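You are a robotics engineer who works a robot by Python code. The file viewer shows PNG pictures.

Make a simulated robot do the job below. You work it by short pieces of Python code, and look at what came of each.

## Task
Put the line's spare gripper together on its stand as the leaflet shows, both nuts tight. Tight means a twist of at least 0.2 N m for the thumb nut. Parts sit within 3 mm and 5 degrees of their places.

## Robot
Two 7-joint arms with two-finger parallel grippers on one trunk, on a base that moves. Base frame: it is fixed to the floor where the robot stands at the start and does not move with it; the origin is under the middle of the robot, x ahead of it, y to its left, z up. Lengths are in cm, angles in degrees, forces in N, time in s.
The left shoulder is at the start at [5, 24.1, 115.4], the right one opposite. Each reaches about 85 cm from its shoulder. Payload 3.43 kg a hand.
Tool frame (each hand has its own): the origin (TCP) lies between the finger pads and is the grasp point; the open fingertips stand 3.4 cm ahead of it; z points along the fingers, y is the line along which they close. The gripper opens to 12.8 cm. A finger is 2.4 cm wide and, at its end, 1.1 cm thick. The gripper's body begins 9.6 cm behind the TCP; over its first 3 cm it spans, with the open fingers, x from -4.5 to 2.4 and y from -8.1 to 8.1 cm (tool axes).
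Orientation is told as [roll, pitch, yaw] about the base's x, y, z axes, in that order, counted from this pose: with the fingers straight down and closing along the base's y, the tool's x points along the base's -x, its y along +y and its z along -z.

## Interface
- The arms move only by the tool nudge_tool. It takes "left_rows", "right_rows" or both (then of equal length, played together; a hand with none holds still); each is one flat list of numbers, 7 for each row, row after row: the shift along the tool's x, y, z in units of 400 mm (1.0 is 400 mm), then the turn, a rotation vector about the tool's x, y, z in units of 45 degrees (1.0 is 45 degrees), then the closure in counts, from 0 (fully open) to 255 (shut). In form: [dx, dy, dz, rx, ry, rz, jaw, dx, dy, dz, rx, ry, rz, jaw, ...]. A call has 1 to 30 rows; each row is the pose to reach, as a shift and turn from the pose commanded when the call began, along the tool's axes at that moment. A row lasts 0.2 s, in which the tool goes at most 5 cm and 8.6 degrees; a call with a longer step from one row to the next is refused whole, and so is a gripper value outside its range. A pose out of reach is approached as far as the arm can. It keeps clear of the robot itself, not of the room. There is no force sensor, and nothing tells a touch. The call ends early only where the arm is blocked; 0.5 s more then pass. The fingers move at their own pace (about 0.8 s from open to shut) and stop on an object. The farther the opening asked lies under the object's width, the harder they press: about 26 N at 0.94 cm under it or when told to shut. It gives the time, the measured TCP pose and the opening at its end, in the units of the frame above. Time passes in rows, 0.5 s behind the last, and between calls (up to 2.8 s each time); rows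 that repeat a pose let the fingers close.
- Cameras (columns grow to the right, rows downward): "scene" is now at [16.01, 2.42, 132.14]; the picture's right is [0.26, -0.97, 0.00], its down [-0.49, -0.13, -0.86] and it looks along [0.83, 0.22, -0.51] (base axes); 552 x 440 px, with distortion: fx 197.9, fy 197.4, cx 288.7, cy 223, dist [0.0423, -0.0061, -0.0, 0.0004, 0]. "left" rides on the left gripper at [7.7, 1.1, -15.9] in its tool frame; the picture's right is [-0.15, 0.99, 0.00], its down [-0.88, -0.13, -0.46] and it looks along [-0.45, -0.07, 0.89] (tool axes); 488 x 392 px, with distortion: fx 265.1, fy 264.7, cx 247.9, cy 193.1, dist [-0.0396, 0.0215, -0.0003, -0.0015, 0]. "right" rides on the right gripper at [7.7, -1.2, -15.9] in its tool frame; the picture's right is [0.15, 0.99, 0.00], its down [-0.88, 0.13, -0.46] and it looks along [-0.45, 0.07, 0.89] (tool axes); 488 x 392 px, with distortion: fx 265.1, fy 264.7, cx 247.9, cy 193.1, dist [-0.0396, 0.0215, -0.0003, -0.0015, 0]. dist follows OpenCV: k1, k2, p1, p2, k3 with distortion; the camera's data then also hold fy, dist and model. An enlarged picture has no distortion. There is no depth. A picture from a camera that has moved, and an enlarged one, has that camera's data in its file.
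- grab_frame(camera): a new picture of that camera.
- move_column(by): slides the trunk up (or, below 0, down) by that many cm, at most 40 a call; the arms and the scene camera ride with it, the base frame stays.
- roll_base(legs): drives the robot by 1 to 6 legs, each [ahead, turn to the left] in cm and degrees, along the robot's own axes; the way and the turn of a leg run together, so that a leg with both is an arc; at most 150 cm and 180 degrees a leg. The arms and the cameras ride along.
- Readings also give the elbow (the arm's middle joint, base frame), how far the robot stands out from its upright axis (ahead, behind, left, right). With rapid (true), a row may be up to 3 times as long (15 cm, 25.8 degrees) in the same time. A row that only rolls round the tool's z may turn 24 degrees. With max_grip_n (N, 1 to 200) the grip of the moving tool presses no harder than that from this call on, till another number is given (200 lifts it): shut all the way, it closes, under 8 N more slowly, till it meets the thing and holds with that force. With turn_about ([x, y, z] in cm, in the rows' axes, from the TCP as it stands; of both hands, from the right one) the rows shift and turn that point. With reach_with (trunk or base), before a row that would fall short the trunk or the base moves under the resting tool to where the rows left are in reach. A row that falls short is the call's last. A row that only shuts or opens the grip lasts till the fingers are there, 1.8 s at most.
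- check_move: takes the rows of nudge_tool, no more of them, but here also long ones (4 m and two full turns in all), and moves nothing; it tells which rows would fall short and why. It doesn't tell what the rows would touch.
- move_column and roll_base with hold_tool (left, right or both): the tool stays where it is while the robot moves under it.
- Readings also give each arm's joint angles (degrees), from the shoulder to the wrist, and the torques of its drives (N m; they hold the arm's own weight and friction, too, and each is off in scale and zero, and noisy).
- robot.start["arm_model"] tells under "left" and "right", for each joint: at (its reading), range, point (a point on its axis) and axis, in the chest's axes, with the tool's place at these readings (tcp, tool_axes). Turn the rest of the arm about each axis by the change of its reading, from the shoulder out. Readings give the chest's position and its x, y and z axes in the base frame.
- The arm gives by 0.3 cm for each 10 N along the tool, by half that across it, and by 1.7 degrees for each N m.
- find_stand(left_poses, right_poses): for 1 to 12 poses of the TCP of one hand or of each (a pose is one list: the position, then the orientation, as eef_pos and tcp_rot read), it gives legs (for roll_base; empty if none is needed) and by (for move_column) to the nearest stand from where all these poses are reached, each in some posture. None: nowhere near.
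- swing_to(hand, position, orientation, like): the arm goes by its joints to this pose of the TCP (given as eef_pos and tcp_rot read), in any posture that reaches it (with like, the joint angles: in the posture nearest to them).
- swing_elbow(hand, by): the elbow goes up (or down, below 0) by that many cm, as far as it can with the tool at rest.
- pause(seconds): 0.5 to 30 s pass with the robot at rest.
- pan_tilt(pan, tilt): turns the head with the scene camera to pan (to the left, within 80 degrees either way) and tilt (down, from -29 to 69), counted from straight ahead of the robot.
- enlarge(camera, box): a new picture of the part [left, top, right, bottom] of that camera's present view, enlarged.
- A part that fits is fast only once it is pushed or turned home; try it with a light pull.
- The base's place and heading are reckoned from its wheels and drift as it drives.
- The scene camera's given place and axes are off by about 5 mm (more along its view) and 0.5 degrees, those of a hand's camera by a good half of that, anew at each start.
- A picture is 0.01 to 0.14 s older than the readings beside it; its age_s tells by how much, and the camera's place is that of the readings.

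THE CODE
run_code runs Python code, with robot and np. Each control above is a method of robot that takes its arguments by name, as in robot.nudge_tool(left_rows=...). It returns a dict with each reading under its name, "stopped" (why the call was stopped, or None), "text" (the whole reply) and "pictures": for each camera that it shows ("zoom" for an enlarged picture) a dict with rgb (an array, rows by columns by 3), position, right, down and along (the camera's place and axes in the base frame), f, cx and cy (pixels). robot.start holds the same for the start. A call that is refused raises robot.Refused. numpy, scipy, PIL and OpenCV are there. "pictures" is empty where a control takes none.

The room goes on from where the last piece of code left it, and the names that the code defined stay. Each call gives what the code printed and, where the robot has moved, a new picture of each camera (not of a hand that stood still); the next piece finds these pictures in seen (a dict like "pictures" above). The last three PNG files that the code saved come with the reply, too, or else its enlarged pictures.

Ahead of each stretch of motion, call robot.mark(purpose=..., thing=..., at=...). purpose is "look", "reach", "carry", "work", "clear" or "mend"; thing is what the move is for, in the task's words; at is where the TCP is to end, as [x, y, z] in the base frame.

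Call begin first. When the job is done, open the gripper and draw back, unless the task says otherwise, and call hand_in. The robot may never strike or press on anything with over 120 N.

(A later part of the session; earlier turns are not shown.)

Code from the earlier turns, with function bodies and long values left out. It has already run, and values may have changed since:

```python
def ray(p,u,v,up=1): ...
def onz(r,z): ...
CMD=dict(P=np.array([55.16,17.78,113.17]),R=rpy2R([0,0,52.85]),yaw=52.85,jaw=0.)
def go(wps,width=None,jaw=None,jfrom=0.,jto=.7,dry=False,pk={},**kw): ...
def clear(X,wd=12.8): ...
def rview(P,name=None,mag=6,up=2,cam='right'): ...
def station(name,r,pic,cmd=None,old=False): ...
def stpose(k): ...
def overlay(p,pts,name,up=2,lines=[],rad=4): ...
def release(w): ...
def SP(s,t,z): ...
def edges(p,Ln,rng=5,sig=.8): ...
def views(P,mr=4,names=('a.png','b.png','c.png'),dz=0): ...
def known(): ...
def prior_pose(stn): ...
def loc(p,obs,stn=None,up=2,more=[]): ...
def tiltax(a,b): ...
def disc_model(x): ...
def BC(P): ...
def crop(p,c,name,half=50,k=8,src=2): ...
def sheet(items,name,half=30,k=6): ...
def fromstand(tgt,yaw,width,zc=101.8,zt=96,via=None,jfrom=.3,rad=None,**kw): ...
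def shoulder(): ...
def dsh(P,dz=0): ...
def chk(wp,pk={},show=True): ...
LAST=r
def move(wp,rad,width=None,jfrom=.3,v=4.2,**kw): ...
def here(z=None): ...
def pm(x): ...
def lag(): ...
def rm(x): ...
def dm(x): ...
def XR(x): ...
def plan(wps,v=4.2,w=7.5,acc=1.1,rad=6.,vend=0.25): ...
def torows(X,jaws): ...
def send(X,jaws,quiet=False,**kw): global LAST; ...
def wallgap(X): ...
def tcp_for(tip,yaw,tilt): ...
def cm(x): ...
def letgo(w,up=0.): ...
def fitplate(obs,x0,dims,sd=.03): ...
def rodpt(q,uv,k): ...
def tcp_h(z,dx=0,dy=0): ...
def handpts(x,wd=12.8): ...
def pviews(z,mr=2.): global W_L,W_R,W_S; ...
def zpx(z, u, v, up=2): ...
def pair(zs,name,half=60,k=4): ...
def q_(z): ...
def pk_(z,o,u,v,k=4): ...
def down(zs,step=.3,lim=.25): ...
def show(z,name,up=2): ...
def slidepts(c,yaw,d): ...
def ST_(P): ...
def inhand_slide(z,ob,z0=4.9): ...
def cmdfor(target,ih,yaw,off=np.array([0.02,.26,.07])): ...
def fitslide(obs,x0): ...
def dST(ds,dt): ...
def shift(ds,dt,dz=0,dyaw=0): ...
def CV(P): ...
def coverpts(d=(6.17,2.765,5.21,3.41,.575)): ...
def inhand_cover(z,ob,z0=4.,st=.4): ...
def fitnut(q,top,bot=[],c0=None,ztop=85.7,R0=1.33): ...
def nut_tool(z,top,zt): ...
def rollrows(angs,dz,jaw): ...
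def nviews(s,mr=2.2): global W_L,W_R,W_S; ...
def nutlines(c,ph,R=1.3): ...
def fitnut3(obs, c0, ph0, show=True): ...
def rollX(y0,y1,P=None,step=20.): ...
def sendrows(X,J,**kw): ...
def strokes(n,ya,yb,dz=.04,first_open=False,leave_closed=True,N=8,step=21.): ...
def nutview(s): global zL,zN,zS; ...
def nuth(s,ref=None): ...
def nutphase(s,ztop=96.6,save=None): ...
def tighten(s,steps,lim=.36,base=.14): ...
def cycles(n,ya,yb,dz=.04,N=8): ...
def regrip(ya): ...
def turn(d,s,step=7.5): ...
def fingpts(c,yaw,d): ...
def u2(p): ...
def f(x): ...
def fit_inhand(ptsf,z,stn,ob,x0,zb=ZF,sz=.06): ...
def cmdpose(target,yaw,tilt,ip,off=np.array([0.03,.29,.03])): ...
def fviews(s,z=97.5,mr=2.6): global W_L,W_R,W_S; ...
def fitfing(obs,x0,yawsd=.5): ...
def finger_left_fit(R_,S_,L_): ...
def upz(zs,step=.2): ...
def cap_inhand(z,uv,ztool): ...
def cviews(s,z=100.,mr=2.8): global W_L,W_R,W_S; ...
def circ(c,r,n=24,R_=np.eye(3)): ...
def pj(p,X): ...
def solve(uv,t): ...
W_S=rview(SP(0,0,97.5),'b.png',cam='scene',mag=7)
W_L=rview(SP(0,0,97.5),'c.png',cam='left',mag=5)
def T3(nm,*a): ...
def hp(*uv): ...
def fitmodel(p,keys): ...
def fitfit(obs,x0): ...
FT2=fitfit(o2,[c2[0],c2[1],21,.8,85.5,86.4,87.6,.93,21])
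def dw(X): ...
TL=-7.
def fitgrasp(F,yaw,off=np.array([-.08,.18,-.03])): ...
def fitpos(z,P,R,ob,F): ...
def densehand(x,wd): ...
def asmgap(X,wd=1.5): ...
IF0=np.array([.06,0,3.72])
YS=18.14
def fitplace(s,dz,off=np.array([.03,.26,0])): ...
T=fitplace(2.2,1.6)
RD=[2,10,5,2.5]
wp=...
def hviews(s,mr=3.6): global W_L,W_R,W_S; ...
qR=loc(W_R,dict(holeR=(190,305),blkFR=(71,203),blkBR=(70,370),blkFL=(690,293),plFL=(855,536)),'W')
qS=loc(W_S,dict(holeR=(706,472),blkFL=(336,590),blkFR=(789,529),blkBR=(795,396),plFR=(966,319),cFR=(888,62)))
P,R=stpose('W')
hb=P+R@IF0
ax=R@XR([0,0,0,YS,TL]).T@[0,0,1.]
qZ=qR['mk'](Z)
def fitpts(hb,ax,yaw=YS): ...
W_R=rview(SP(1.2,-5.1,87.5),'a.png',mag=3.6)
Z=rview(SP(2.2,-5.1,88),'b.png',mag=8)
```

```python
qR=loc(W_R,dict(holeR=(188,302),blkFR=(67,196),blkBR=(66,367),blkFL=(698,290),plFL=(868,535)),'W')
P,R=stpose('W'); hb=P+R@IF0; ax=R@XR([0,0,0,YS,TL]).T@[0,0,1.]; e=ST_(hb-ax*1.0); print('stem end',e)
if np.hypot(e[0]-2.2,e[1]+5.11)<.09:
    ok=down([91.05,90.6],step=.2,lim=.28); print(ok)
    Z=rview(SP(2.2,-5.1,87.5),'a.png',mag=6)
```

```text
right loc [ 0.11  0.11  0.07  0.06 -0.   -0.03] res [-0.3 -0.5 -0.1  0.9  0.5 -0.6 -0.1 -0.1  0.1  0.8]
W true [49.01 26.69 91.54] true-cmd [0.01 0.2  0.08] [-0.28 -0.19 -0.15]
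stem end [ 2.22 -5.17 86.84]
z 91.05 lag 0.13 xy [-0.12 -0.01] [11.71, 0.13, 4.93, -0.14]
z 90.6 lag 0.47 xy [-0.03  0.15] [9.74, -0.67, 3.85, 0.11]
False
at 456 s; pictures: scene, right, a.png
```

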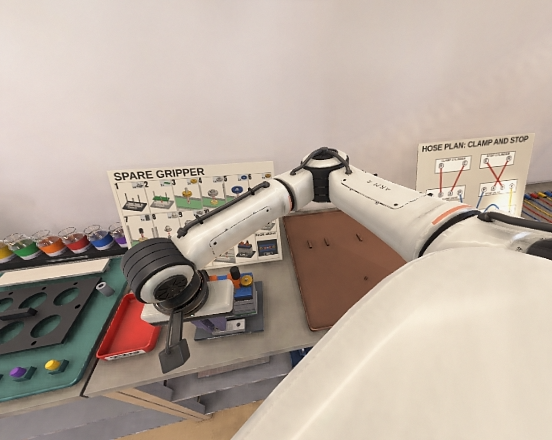

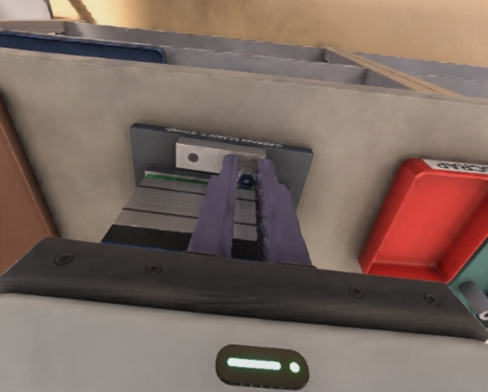

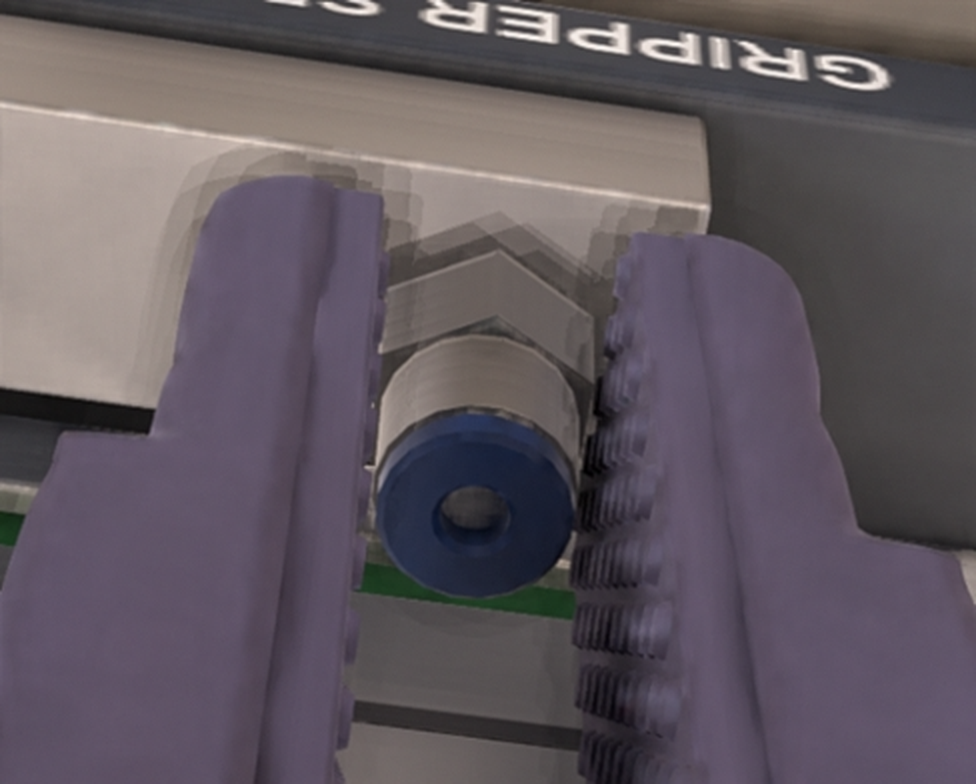

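```python
W_R=rview(SP(1.2,-5.1,87.5),'a.png',mag=3.6); station('W',LAST,W_R,CMD)
W_S=rview(SP(1,-5,87.5),'b.png',cam='scene',mag=12); W_L=rview(SP(1,-2,99),'c.png',cam='left',mag=3.5)
print(LAST['right_eef_pos'],LAST['right_tcp_rot'],LAST['right_joint torques'])
```

```text
[48.96, 26.64, 91.07] [-0.3, -7.3, 17.9] [9.74, -0.67, 3.85, 0.11, -0.9, 0.67, 0.14]
at 456 s; pictures: a.png, b.png, c.png
```

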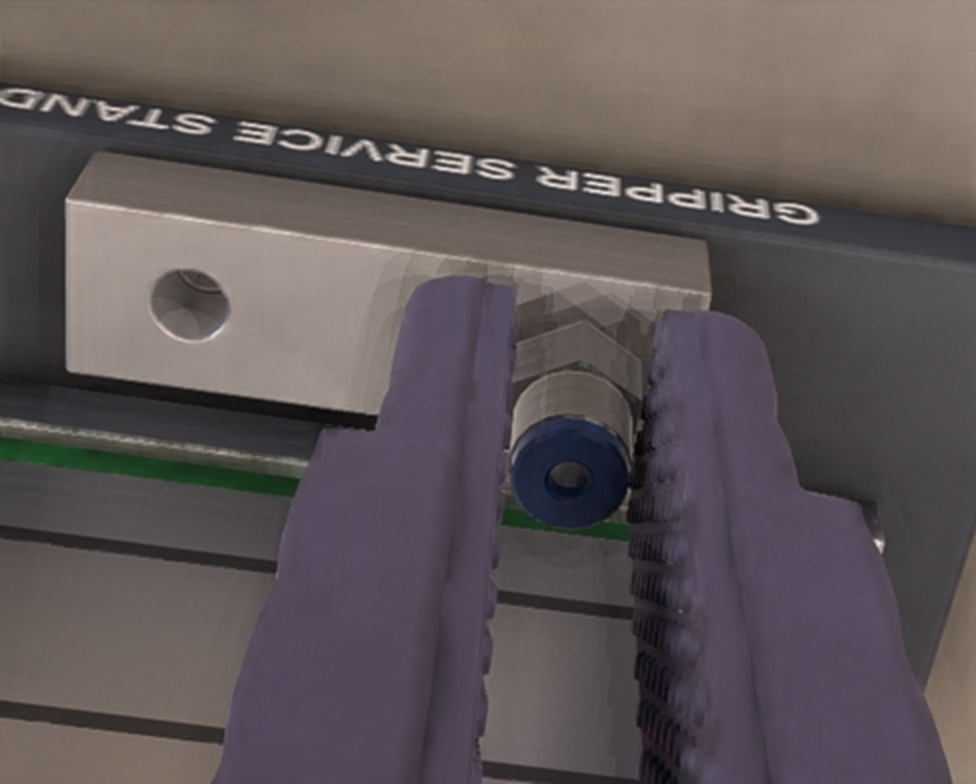

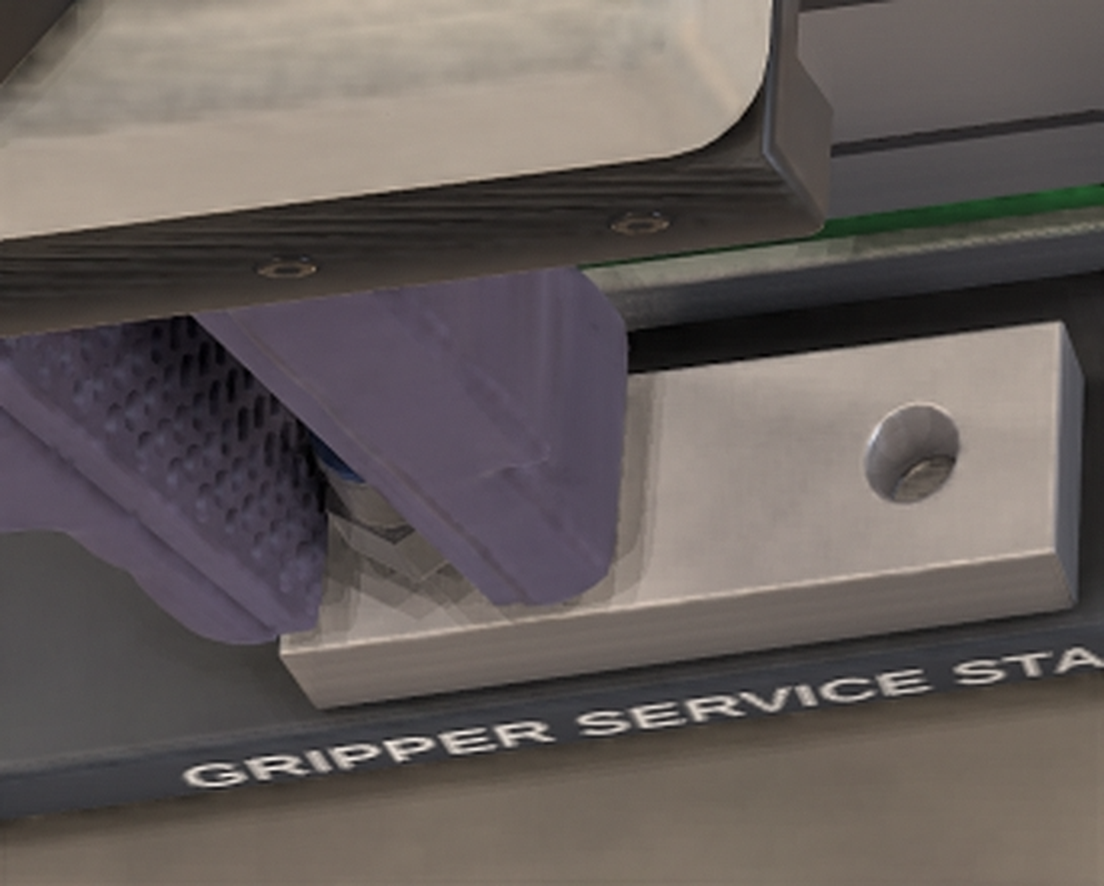

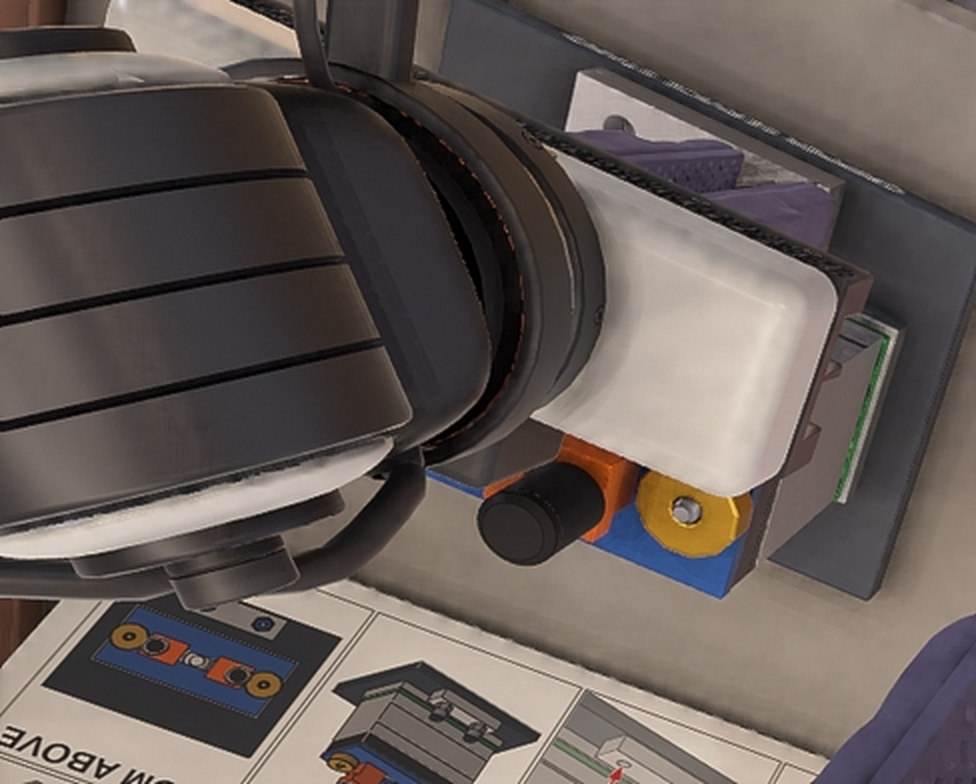

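```python
qR=loc(W_R,dict(holeR=(191,305),blkFR=(66,198),blkBR=(67,371),blkFL=(711,293),plFL=(886,545)),'W')
P,R=stpose('W'); hb=P+R@IF0; ax=R@XR([0,0,0,YS,TL]).T@[0,0,1.]; print('hexb',ST_(hb),'stem end',ST_(hb-ax*1.0))
qZ=qR['mk'](Z)
overlay(qZ,np.vstack([fitpts(hb,ax),circ(SP(2.2,-5.11,86.71),.45,24)]),'b.png',rad=2)
```

```text
right loc [ 0.1   0.01 -0.05 -0.05  0.01  0.06] res [-0.6 -0.1  0.1  1.   0.2 -0.3  0.3  0.3 -0.2 -0.8]
W true [49.03 26.69 91.  ] true-cmd [0.04 0.2  0.4 ] [-0.35 -0.33 -0.21]
hexb [ 2.22 -5.14 87.3 ] stem end [ 2.21 -5.13 86.3 ]
at 456 s; pictures: b.png
```

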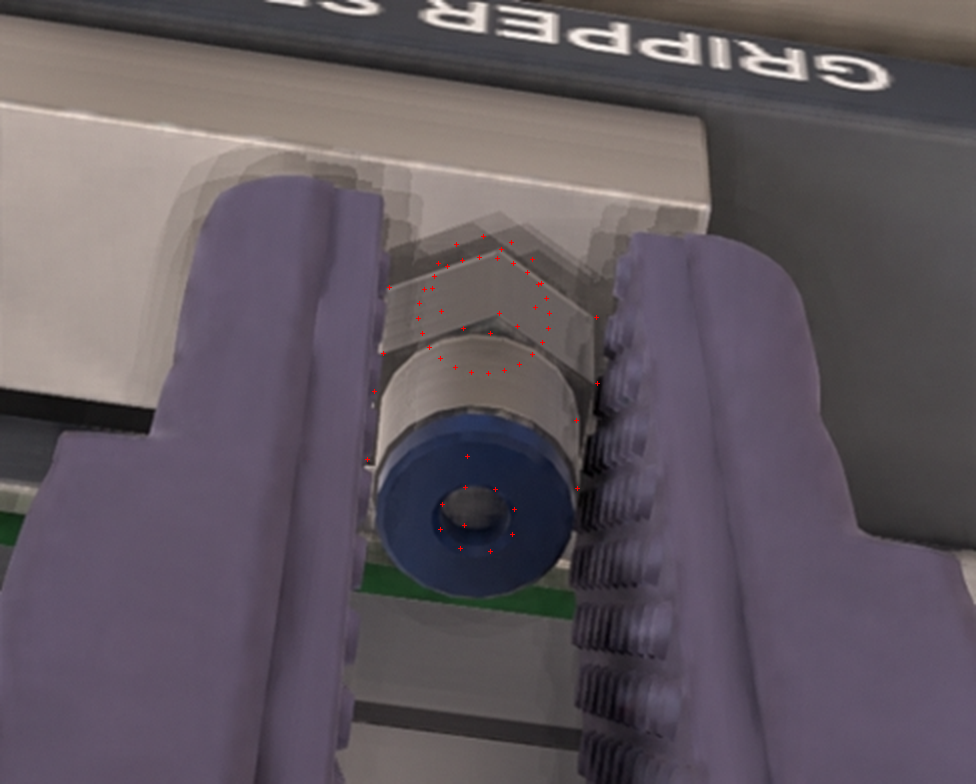

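```python
robot.mark(purpose='work',thing='press the first fitting home',at=[49.0,26.5,90.3])
for z in [90.35,90.1]:
    ok=down([z],step=.15,lim=1.0); print(LAST['right_eef_pos'],LAST['right_tcp_rot'],LAST['right_joint torques'][4:])
    if not ok: break
W_R=rview(SP(1.2,-5.1,87.5),'a.png',mag=3.6); station('W',LAST,W_R,CMD)
Z=rview(SP(2.2,-5.1,87.5),'b.png',mag=6)
```

```text
z 90.35 lag 0.42 xy [-0.06  0.2 ] [8.74, -0.67, 2.92, -0.26]
[48.93, 26.69, 90.77] [-0.3, -7.4, 17.9] [-0.75, 0.77, 0.16]
z 90.1 lag 0.48 xy [-0.07  0.09] [8.94, -0.19, 3.37, 0.2]
[48.92, 26.58, 90.58] [-0.2, -7.3, 18.0] [-0.49, 0.61, 0.04]
at 457 s; pictures: scene, right, a.png, b.png
```

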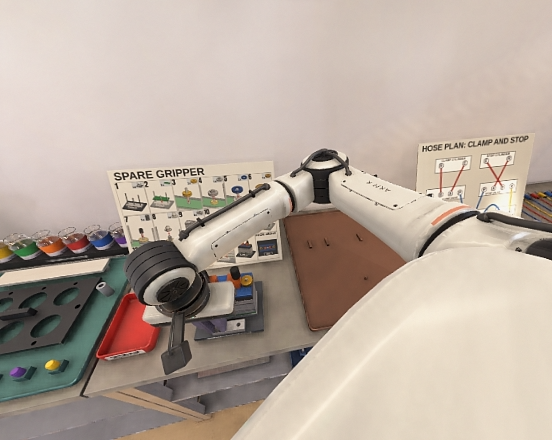

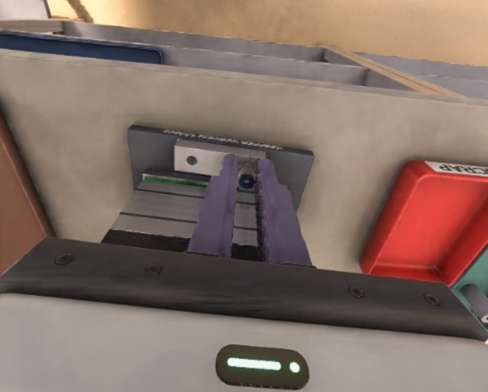

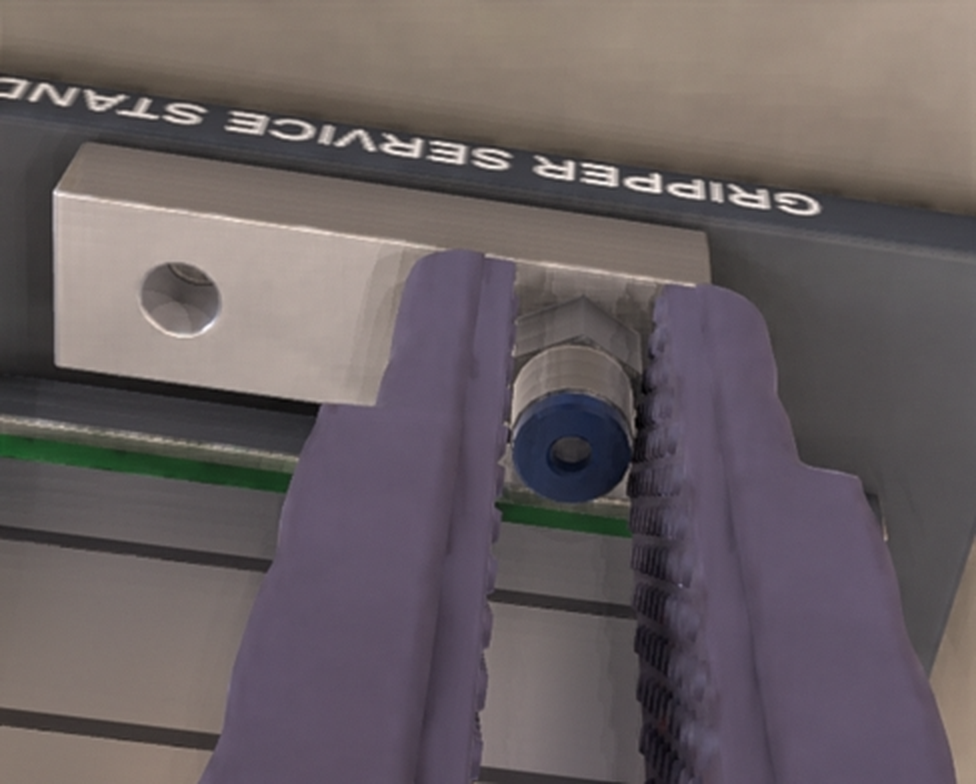

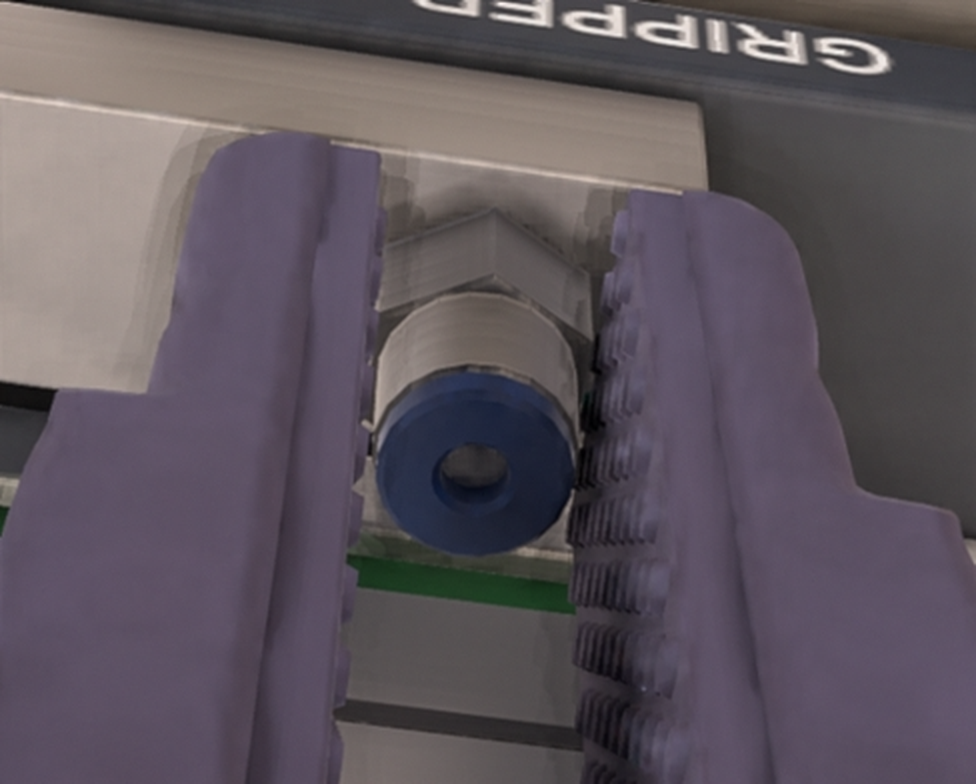

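```python
for z in [89.85,89.6]:
    ok=down([z],step=.15,lim=.85); print(LAST['right_eef_pos'],LAST['right_tcp_rot'],LAST['right_joint torques'][4:])
    if not ok: break
W_R=rview(SP(1.2,-5.1,87.5),'a.png',mag=3.6); station('W',LAST,W_R,CMD)
Z=rview(SP(2.2,-5.1,87.5),'b.png',mag=6)
```

```text
z 89.85 lag 0.70 xy [-0.07  0.08] [8.31, -0.03, 2.57, 0.0]
[48.92, 26.57, 90.55] [-0.2, -7.3, 18.0] [-0.58, 0.68, 0.15]
z 89.6 lag 0.74 xy [-0.06  0.06] [7.76, 0.11, 2.16, -0.2]
[48.93, 26.55, 90.34] [-0.2, -7.4, 18.0] [-0.67, 0.87, 0.05]
at 458 s; pictures: scene, a.png, b.png
```

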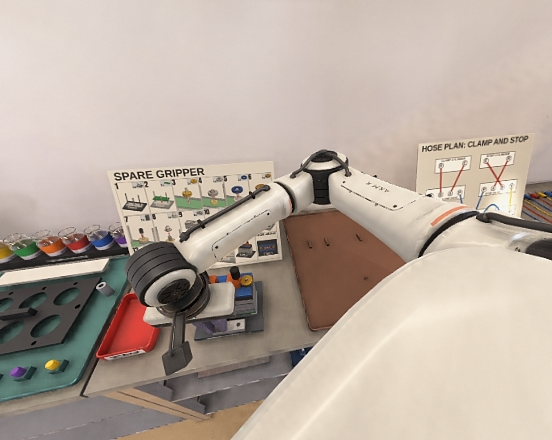

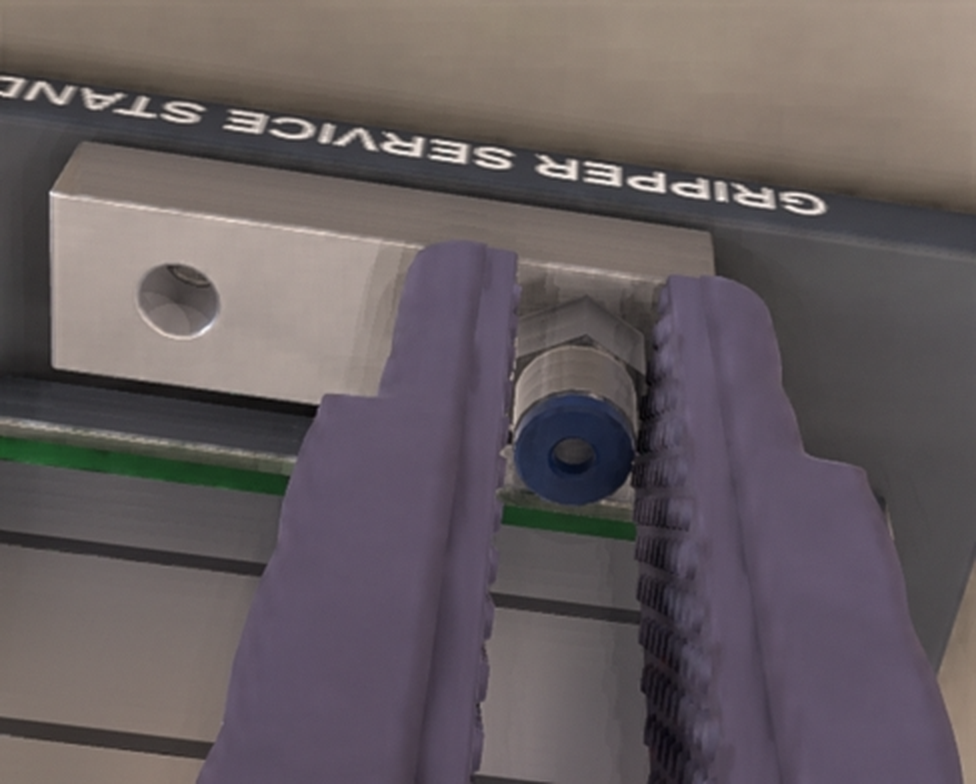

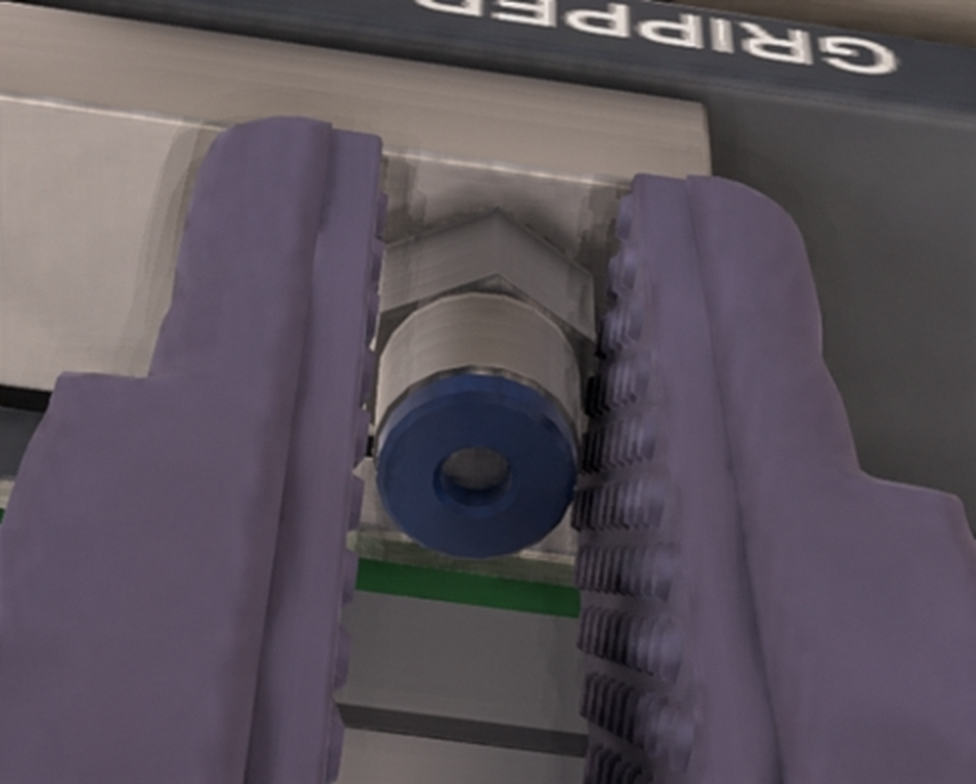

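```python
qR=loc(W_R,dict(holeR=(179,301),blkFR=(51,192),blkBR=(53,368),plFL=(897,542)),'W')
qZ=qR['mk'](Z)
def onT(r,t):
    o,d=r; a=ST_(o); b=ST_(o+d); k=(t-a[1])/(b[1]-a[1]); return a+k*(b-a)
print(ray(qZ,497,211,2))
print('hex bottom vertex',onT(ray(qZ,497,211,2),-5.11-.8),'hex top vertex',onT(ray(qZ,498,275,2),-5.91),'top',onT(ray(qZ,473,477,2),-5.11),'edge',onT(ray(qZ,497,162,2),-6.17))
W_S=rview(SP(1,-5,87.5),'b.png',cam='scene',mag=12)
```

```text
right loc [ 0.14  0.06 -0.08 -0.01 -0.    0.01] res [ 0.2 -0.3 -0.   0.8  0.1 -0.2 -0.3 -0.1]
W true [49.04 26.68 90.23] true-cmd [0.05 0.19 0.63] [-0.09 -0.44 -0.18]
(array([ 39.97,  22.59, 105.14]), array([ 0.42,  0.19, -0.89]))
hex bottom vertex [ 2.19 -5.91 86.82] hex top vertex [ 2.21 -5.91 87.67] top [ 2.2  -5.11 88.79] edge [ 2.15 -6.17 86.64]
at 458 s; pictures: b.png
```

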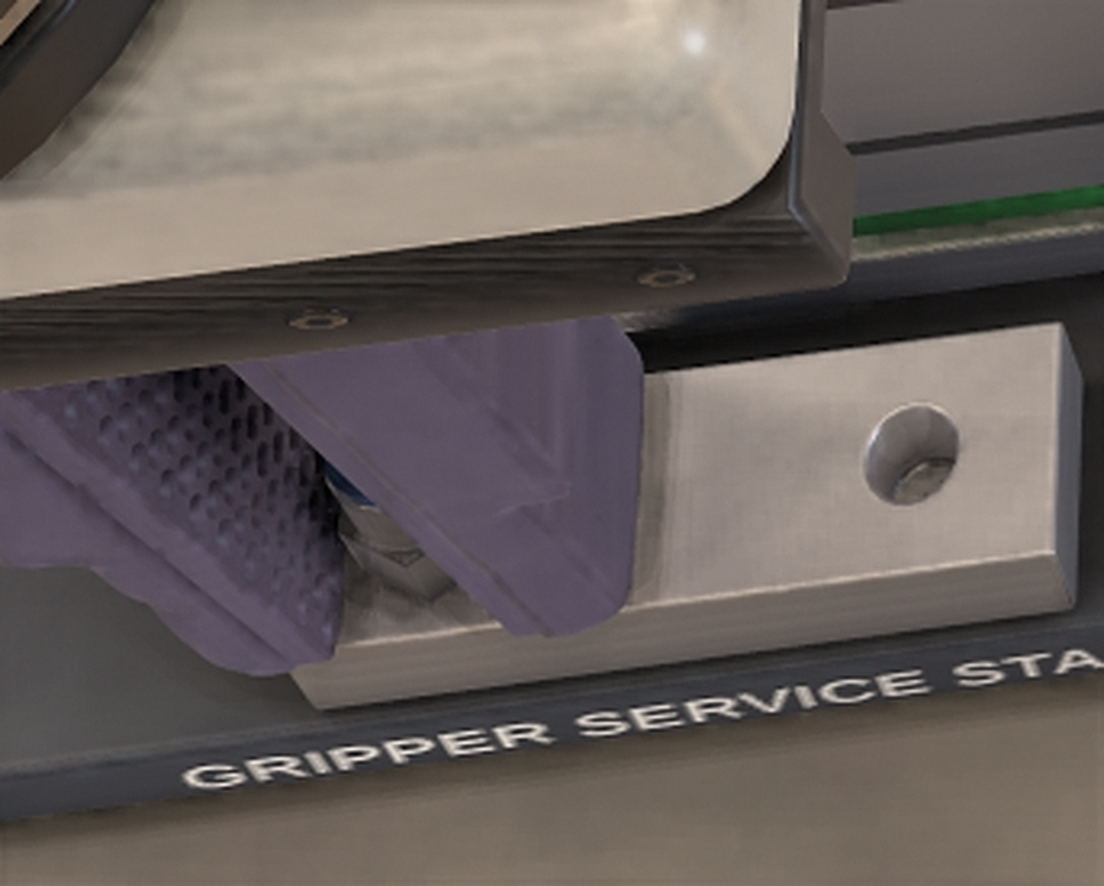

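```python
robot.mark(purpose='work',thing='light pull on the first fitting',at=[49.0,26.5,90.5])
upz([90.5],step=.3); print(LAST['right_eef_pos'])
Z=rview(SP(2.2,-5.1,87.5),'b.png',mag=6)
```

```text
z 90.5 lag -0.16 [13.95, -0.54, 7.0, 0.69]
[48.95, 26.56, 90.34]
at 459 s; pictures: scene, b.png
```

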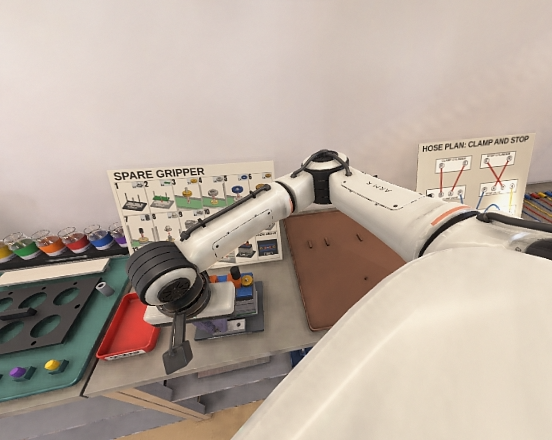

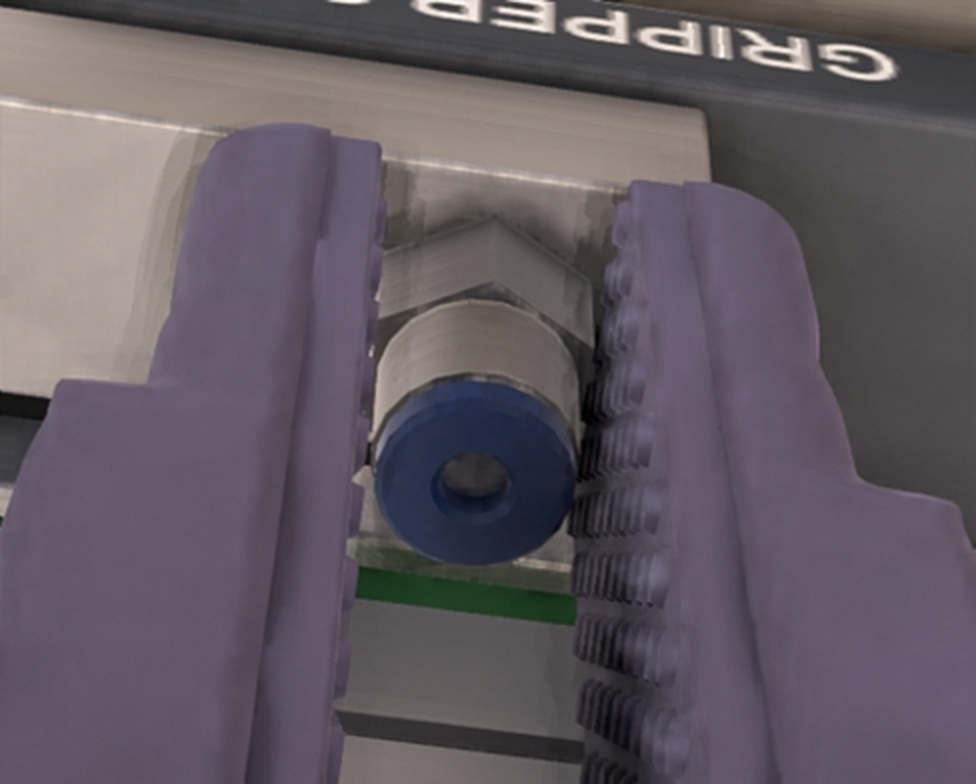

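```python
robot.mark(purpose='clear',thing='first fitting',at=[49.0,26.5,90.4])
send([np.r_[CMD['P']-[0,0,.12],YS,TL]],[CMD['jaw']],quiet=True); letgo(2.8); print(LAST['right_eef_pos'],LAST['right_gripper_width'])
Z=rview(SP(2.2,-5.1,87.5),'b.png',mag=6)
G=fitgrasp(FT2,21.4,off=np.array([-.03,.17,0])); H=G+[0,0,2.8]; P0=CMD['P'].copy()
wp=[(P0+dST(0,-.8)+[0,0,5.2],YS,TL),(SP(-5.5,-7.3,103),19,TL),(np.array([74,3,100.5]),20,TL),(np.r_[G[:2]+[.8,1],96],21.4,TL),(H,21.4,TL)]
RD=[2.5,5,10,2.5]
X,j=go(wp,dry=True,pk=dict(rad=RD,v=4.2)); print(np.c_[np.round(X,1),np.round(dw(X),1),np.round(asmgap(X,2.8),1)]); print(clear(X,6),wallgap(X))
print(robot.check_move(right_rows=torows(X,j))['text'])
```

```text
[49.07, 26.67, 90.26] 2.78
[[ 48.9  26.5  91.2  18.1  -7.   37.    1.2]
 [ 48.6  26.4  93.   18.1  -7.   36.6   1.5]
 [ 48.4  25.7  95.8  18.2  -7.   35.6   1.9]
 [ 48.9  23.1  98.7  18.5  -7.   32.9   2.2]
 [ 49.9  20.1 101.3  18.8  -7.   30.1   3.5]
 [ 52.4  17.2 102.6  19.1  -7.   27.7   2.8]
 [ 55.8  14.9 102.4  19.2  -7.   26.2   2.9]
 [ 59.3  12.6 102.   19.4  -7.   25.5   5.4]
 [ 62.7  10.4 101.7  19.5  -7.   25.4   8.3]
 [ 66.2   8.1 101.3  19.7  -7.   26.   11.4]
 [ 69.3   5.4 100.9  19.8  -7.   26.6  15.1]
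 [ 71.5   2.  100.3  20.   -7.   26.8  18.4]
 [ 72.7  -1.9  99.7  20.3  -7.   26.4  21.5]
 [ 72.7  -6.   99.   20.5  -7.   25.6  24.4]
 [ 72.2 -10.   98.3  20.7  -7.   24.8  27.4]
 [ 71.6 -14.   97.6  20.9  -7.   24.6  30.6]
 [ 71.  -18.1  97.   21.1  -7.   25.1  33.9]
 [ 70.5 -21.9  96.3  21.3  -7.   26.2  37. ]
 [ 69.9 -24.1  94.6  21.4  -7.   27.1  38.4]
 [ 69.6 -24.6  92.9  21.4  -7.   27.4  38.5]
 [ 69.4 -24.8  92.1  21.4  -7.   27.5  38.5]]
14.6 25.5
right hand would fall short: row 19, 20, 21 (row 19: joint 2 at its end (1 is at the shoulder); short by 2.9 cm and 0.0 degrees; another posture of the arm reaches the last pose; with reach_with the robot looks for a place from which the rows are in reach)
at 460 s; pictures: scene, right, b.png
```

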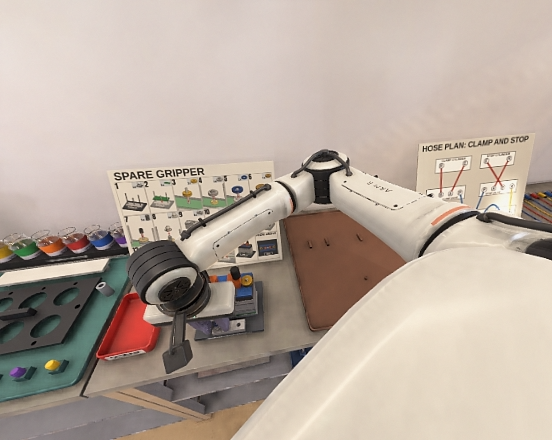

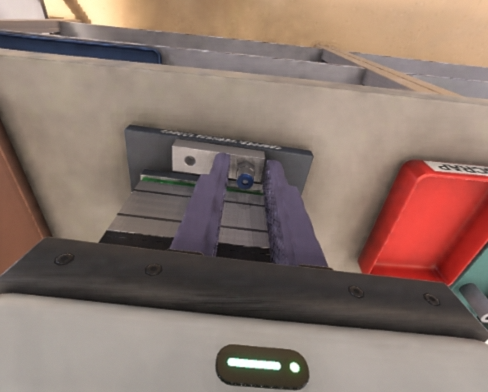

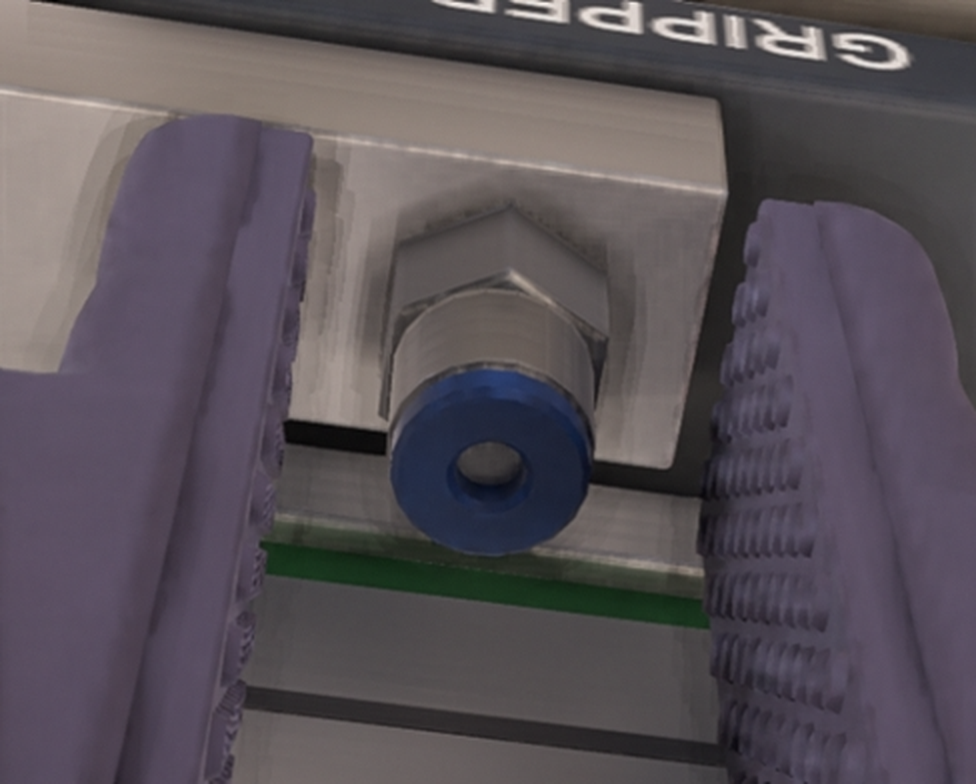

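```python
print([ (j['range']) for j in robot.start['arm_model']['right']['joints']] if 'joints' in robot.start['arm_model']['right'] else robot.start['arm_model']['right'])
for yw in (21.4,81.4,141.4):
    G=fitgrasp(FT2,yw,off=np.array([-.03,.17,0])); H=G+[0,0,2.8]
    wp=[(P0+dST(0,-.8)+[0,0,5.2],YS,TL),(SP(-5.5,-7.3,103),21,TL),(np.array([74,3,100.5]),20+(yw-20)*.5,TL),(np.r_[G[:2]+[.8,1],96],yw,TL),(H,yw,TL)]
    X,j=go(wp,dry=True,pk=dict(rad=RD,v=4.2)); X=np.vstack([X,np.r_[G+[0,0,1.4],yw,TL],np.r_[G,yw,TL]]); j=np.r_[j,j[-1],j[-1]]
    print(yw,len(X),dw(X).min(),asmgap(X,2.8)[3:].min(),robot.check_move(right_rows=torows(X[:30],j[:30]))['text'])
```

```text
{'at': [105.95, 37.7, -65.5, 112.63, 117.16, -115.17, 83.92], 'range': [[-66.0, 170.0], [-23.0, 147.0], [-147.0, 147.0], [2.0, 144.0], [-164.0, 164.0], [-115.0, 115.0], [-172.0, 172.0]], 'point': [[5.0, -17.67, 0.0], [5.0, -24.11, 0.0], [12.08, -29.8, 2.02], [29.43, -41.63, 7.84], [32.08, -33.57, 12.75], [34.03, -15.21, 21.43], [34.03, -15.21, 15.93]], 'axis': [[0.0, -1.0, 0.0], [0.2748, 0.0, -0.9615], [0.7608, -0.6115, 0.2174], [-0.4939, -0.3281, 0.8053], [0.0959, 0.8999, 0.4255], [0.9944, -0.1059, -0.0002], [-0.0002, 0.0003, -1.0]], 'slides': [False, False, False, False, False, False, False], 'tcp': [34.03, -15.2, -2.17], 'tool_axes': [[-1.0, -0.0001, 0.0002], [-0.0001, 1.0, 0.0003], [-0.0002, 0.0003, -1.0]]}
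21.4 23 24.603494435202418 2.1942305139664926 right hand would fall short: row 19, 20, 21 (row 19: joint 2 at its end (1 is at the shoulder); short by 2.9 cm and 0.0 degrees; another posture of the arm reaches the last pose; with reach_with the robot looks for a place from which the rows are in reach)
81.4 23 25.070396279136606 2.2112660465279026 every row is in reach
141.4 26 24.83104404276567 2.1982921352763403 every row is in reach
at 460 s; pictures: scene
```

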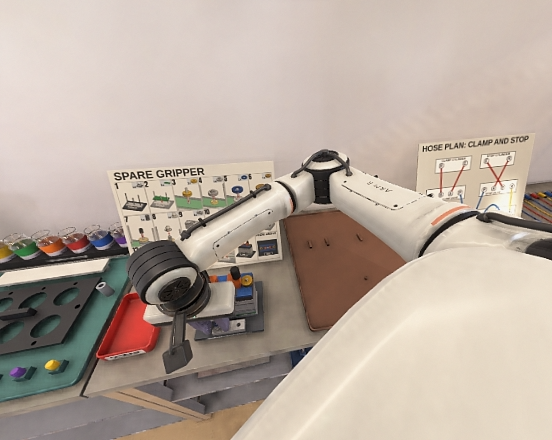

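```python
yw=81.4; G=fitgrasp(FT2,yw,off=np.array([0,.17,0])); H=G+[0,0,2.8]
wp=[(P0+dST(0,-.8)+[0,0,5.2],YS,TL),(SP(-5.5,-7.3,103),21,TL),(np.array([74,3,100.5]),50,TL),(np.r_[G[:2]+[.8,1],96],yw,TL),(H,yw,TL)]
robot.mark(purpose='reach',thing='second blue-topped fitting',at=G.tolist())
move(wp,RD)
W_R=rview(np.r_[FT2[:2],86.5],'a.png',mag=4); station('W',LAST,W_R,CMD)
S1=rview(SP(0,-5,87.5),'b.png',cam='scene',mag=9); L1=rview(SP(0,-5,87.5),'c.png',cam='left',mag=8)
```

```text
rows 21 leaflet 15.7 dmin 27.3 dmax 38.1 every row is in reach
t 465.3 cmd [ 69.66 -25.05  92.12] 81.40 meas-cmd [-0.08  0.13  0.07] [-0.11 -0.08 -0.21] w 2.78 
   q [57.1, 145.2, -97.6, 128.2, 103.5, -48.6, -53.9] tq [-3.4, 4.37, 3.67, -0.33, 0.05, 0.09, 0.13] chest [22.43, -0.14, 120.46] elbow [47.72, -38.89, 133.58]
at 465 s; pictures: scene, right, a.png, b.png, c.png
```

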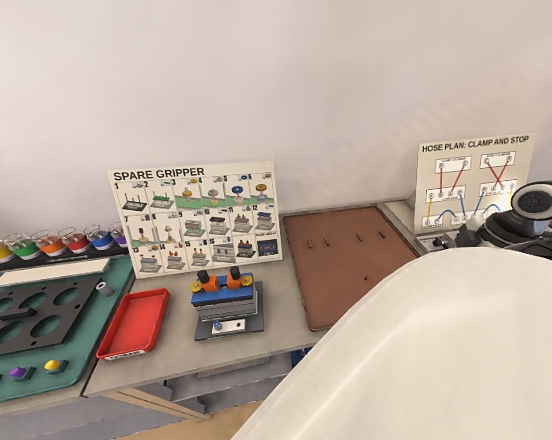

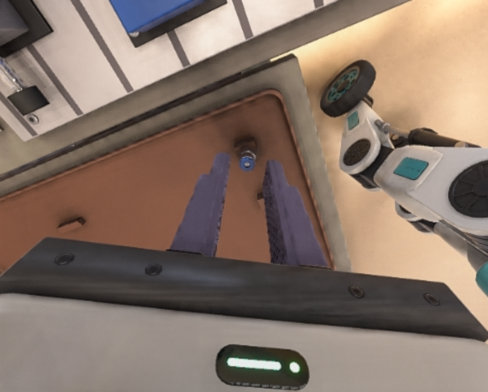

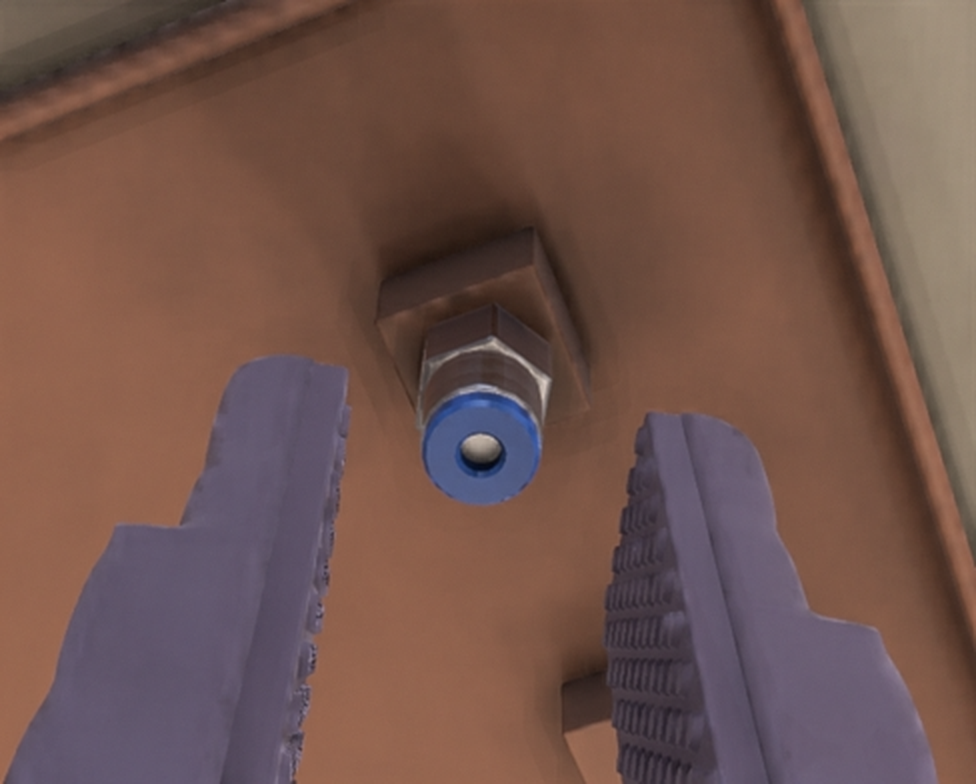

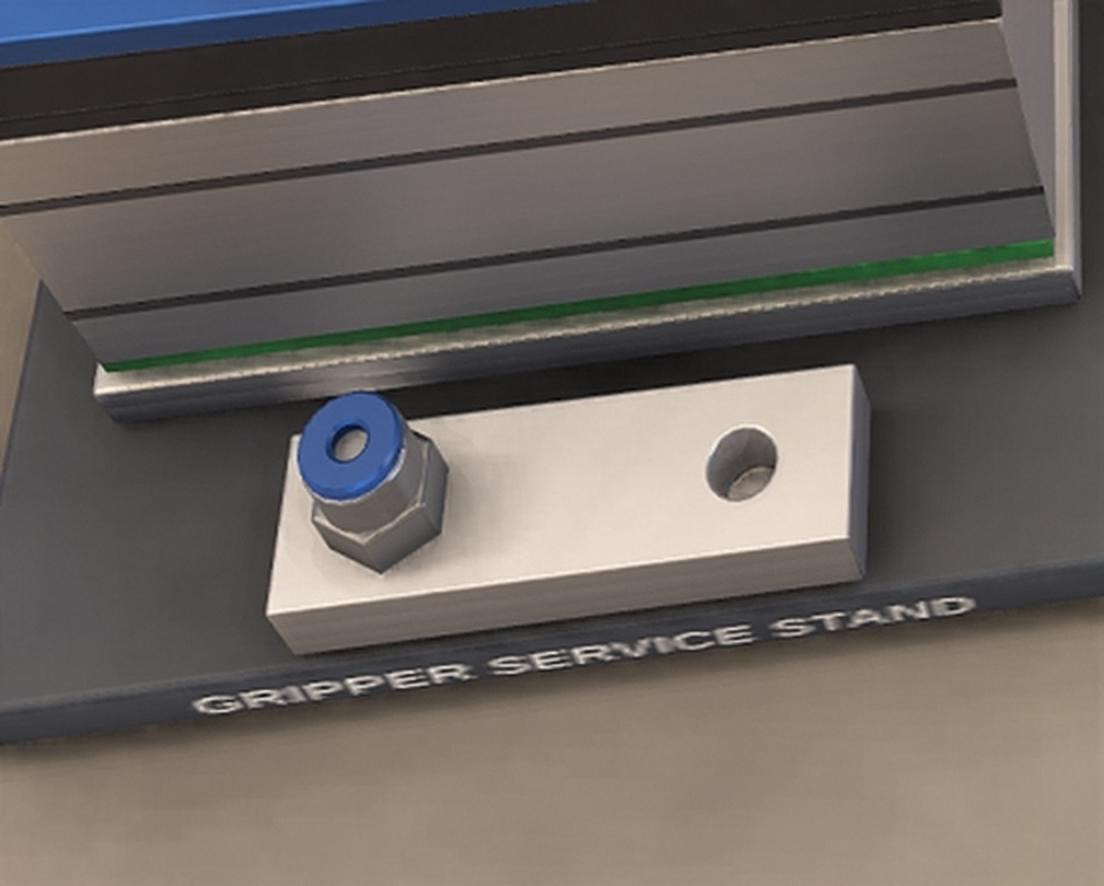

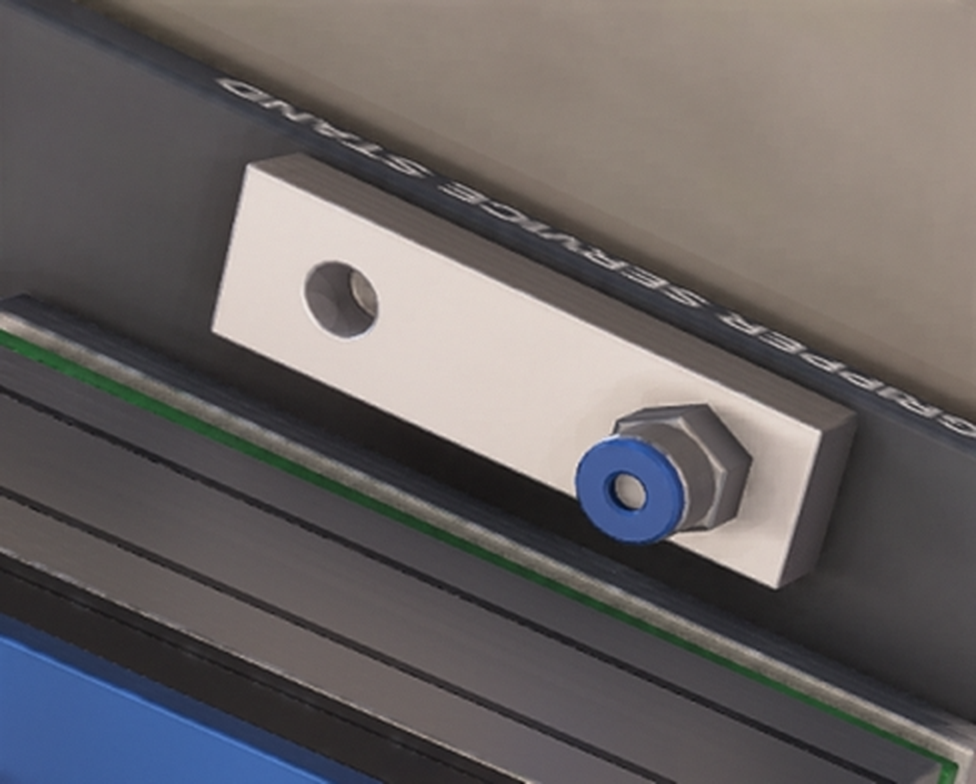

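```python
qS=loc(S1,dict(holeR=(741,463),blkFL=(267,613),blkFR=(848,537),blkBR=(853,365),blkBL=(292,436),plFR=(1075,268),plFL=(95,396)))
qL=loc(L1,dict(holeR=(341,299),blkFR=(248,165),blkBR=(212,331),blkFL=(819,430),blkBL=(777,589)))
T3('top',(qS,(347,443)),(qL,(626,492)))
T3('hex bottom front',(qS,(382,573)),(qL,(707,404)))
T3('hex top front',(qS,(367,540)),(qL,(680,420)))
print('hexb on block plane',[np.round(ST_(onz(ray(qL,*uv,2),86.71)),2) for uv in [(707,404),(751,458),(736,517)]],[np.round(ST_(onz(ray(qS,*uv,2),86.71)),2) for uv in [(382,573),(442,532),(449,468)]])
P,R=prior_pose('W'); print(P-CMD['P'])
ob=dict(top=(481,454),t4=(492,337),t3=(551,380),t5=(423,363),b4=(495,305),b3=(551,343),b5=(428,326),H2=(533,263),H3=(378,320),H1=(590,410),F2=(532,227),F3=(380,283))
x=fitpos(W_R,P,R,ob,FT2); e=R.T@(np.r_[x[:2],86.4+x[3]]-(P-[0,0,2.8])); print('in tool after 2.8 down',e)
```

```text
scene loc [ 0.02 -0.04 -0.03  0.06 -0.05  0.06] res [ 0.6  0.3 -0.1  0.5  0.1 -0.2  0.6 -0.3  0.3  0.4 -1.5  0.2 -0.5 -1.6]
left loc [ 0.01 -0.02  0.01  0.02 -0.02  0.05] res [ 0.3  0.3 -0.1  0.  -0.2 -0.2  0.7  0.5 -0.7 -0.7]
top [ 2.25 -5.09 88.82] [0.008, 0.008]
hex bottom front [ 2.22 -5.87 86.72] [0.001, 0.001]
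hex top front [ 2.22 -5.79 87.55] [0.01, 0.01]
hexb on block plane [array([ 2.22, -5.87, 86.71]), array([ 2.89, -5.47, 86.71]), array([ 2.9 , -4.67, 86.71])] [array([ 2.22, -5.87, 86.71]), array([ 1.53, -5.46, 86.71]), array([ 1.53, -4.68, 86.71])]
[-0.08  0.18  0.04]
[ 69.67 -24.42  21.5    0.02] [-0.  1.  1.  1. -1. -1.  3. -1. -1. -2. -2.  0.  1.  0. -1.  3. -2.  2.  0. -1.  0. -0.  2. -2.  1.]
in tool after 2.8 down [-0.11 -0.02  2.97]
at 465 s; pictures: none, as the robot has not moved
```

```python
FT2[:2]=x[:2]
G=CMD['P']-[0,0,2.82]+np.r_[(CMD['R']@[-.08,-.02,0])[:2],0]
send([np.r_[G[:2],G[2]+dz,yw,TL] for dz in (2.1,1.2,.4,0)],[CMD['jaw']]*4)
W_R=rview(np.r_[FT2[:2],86.5],'a.png',mag=5); station('W',LAST,W_R,CMD)
```

```text
t 466.3 cmd [ 69.7  -24.97  89.3 ] 81.40 meas-cmd [-0.16  0.23  0.05] [-0.11 -0.08 -0.11] w 2.78 
   q [57.3, 141.3, -102.3, 127.1, 99.2, -44.1, -51.2] tq [-3.7, 3.81, 3.12, -0.1, -0.02, 0.08, 0.15] chest [22.42, -0.14, 120.46] elbow [49.26, -38.84, 132.48]
at 466 s; pictures: scene, right, a.png
```

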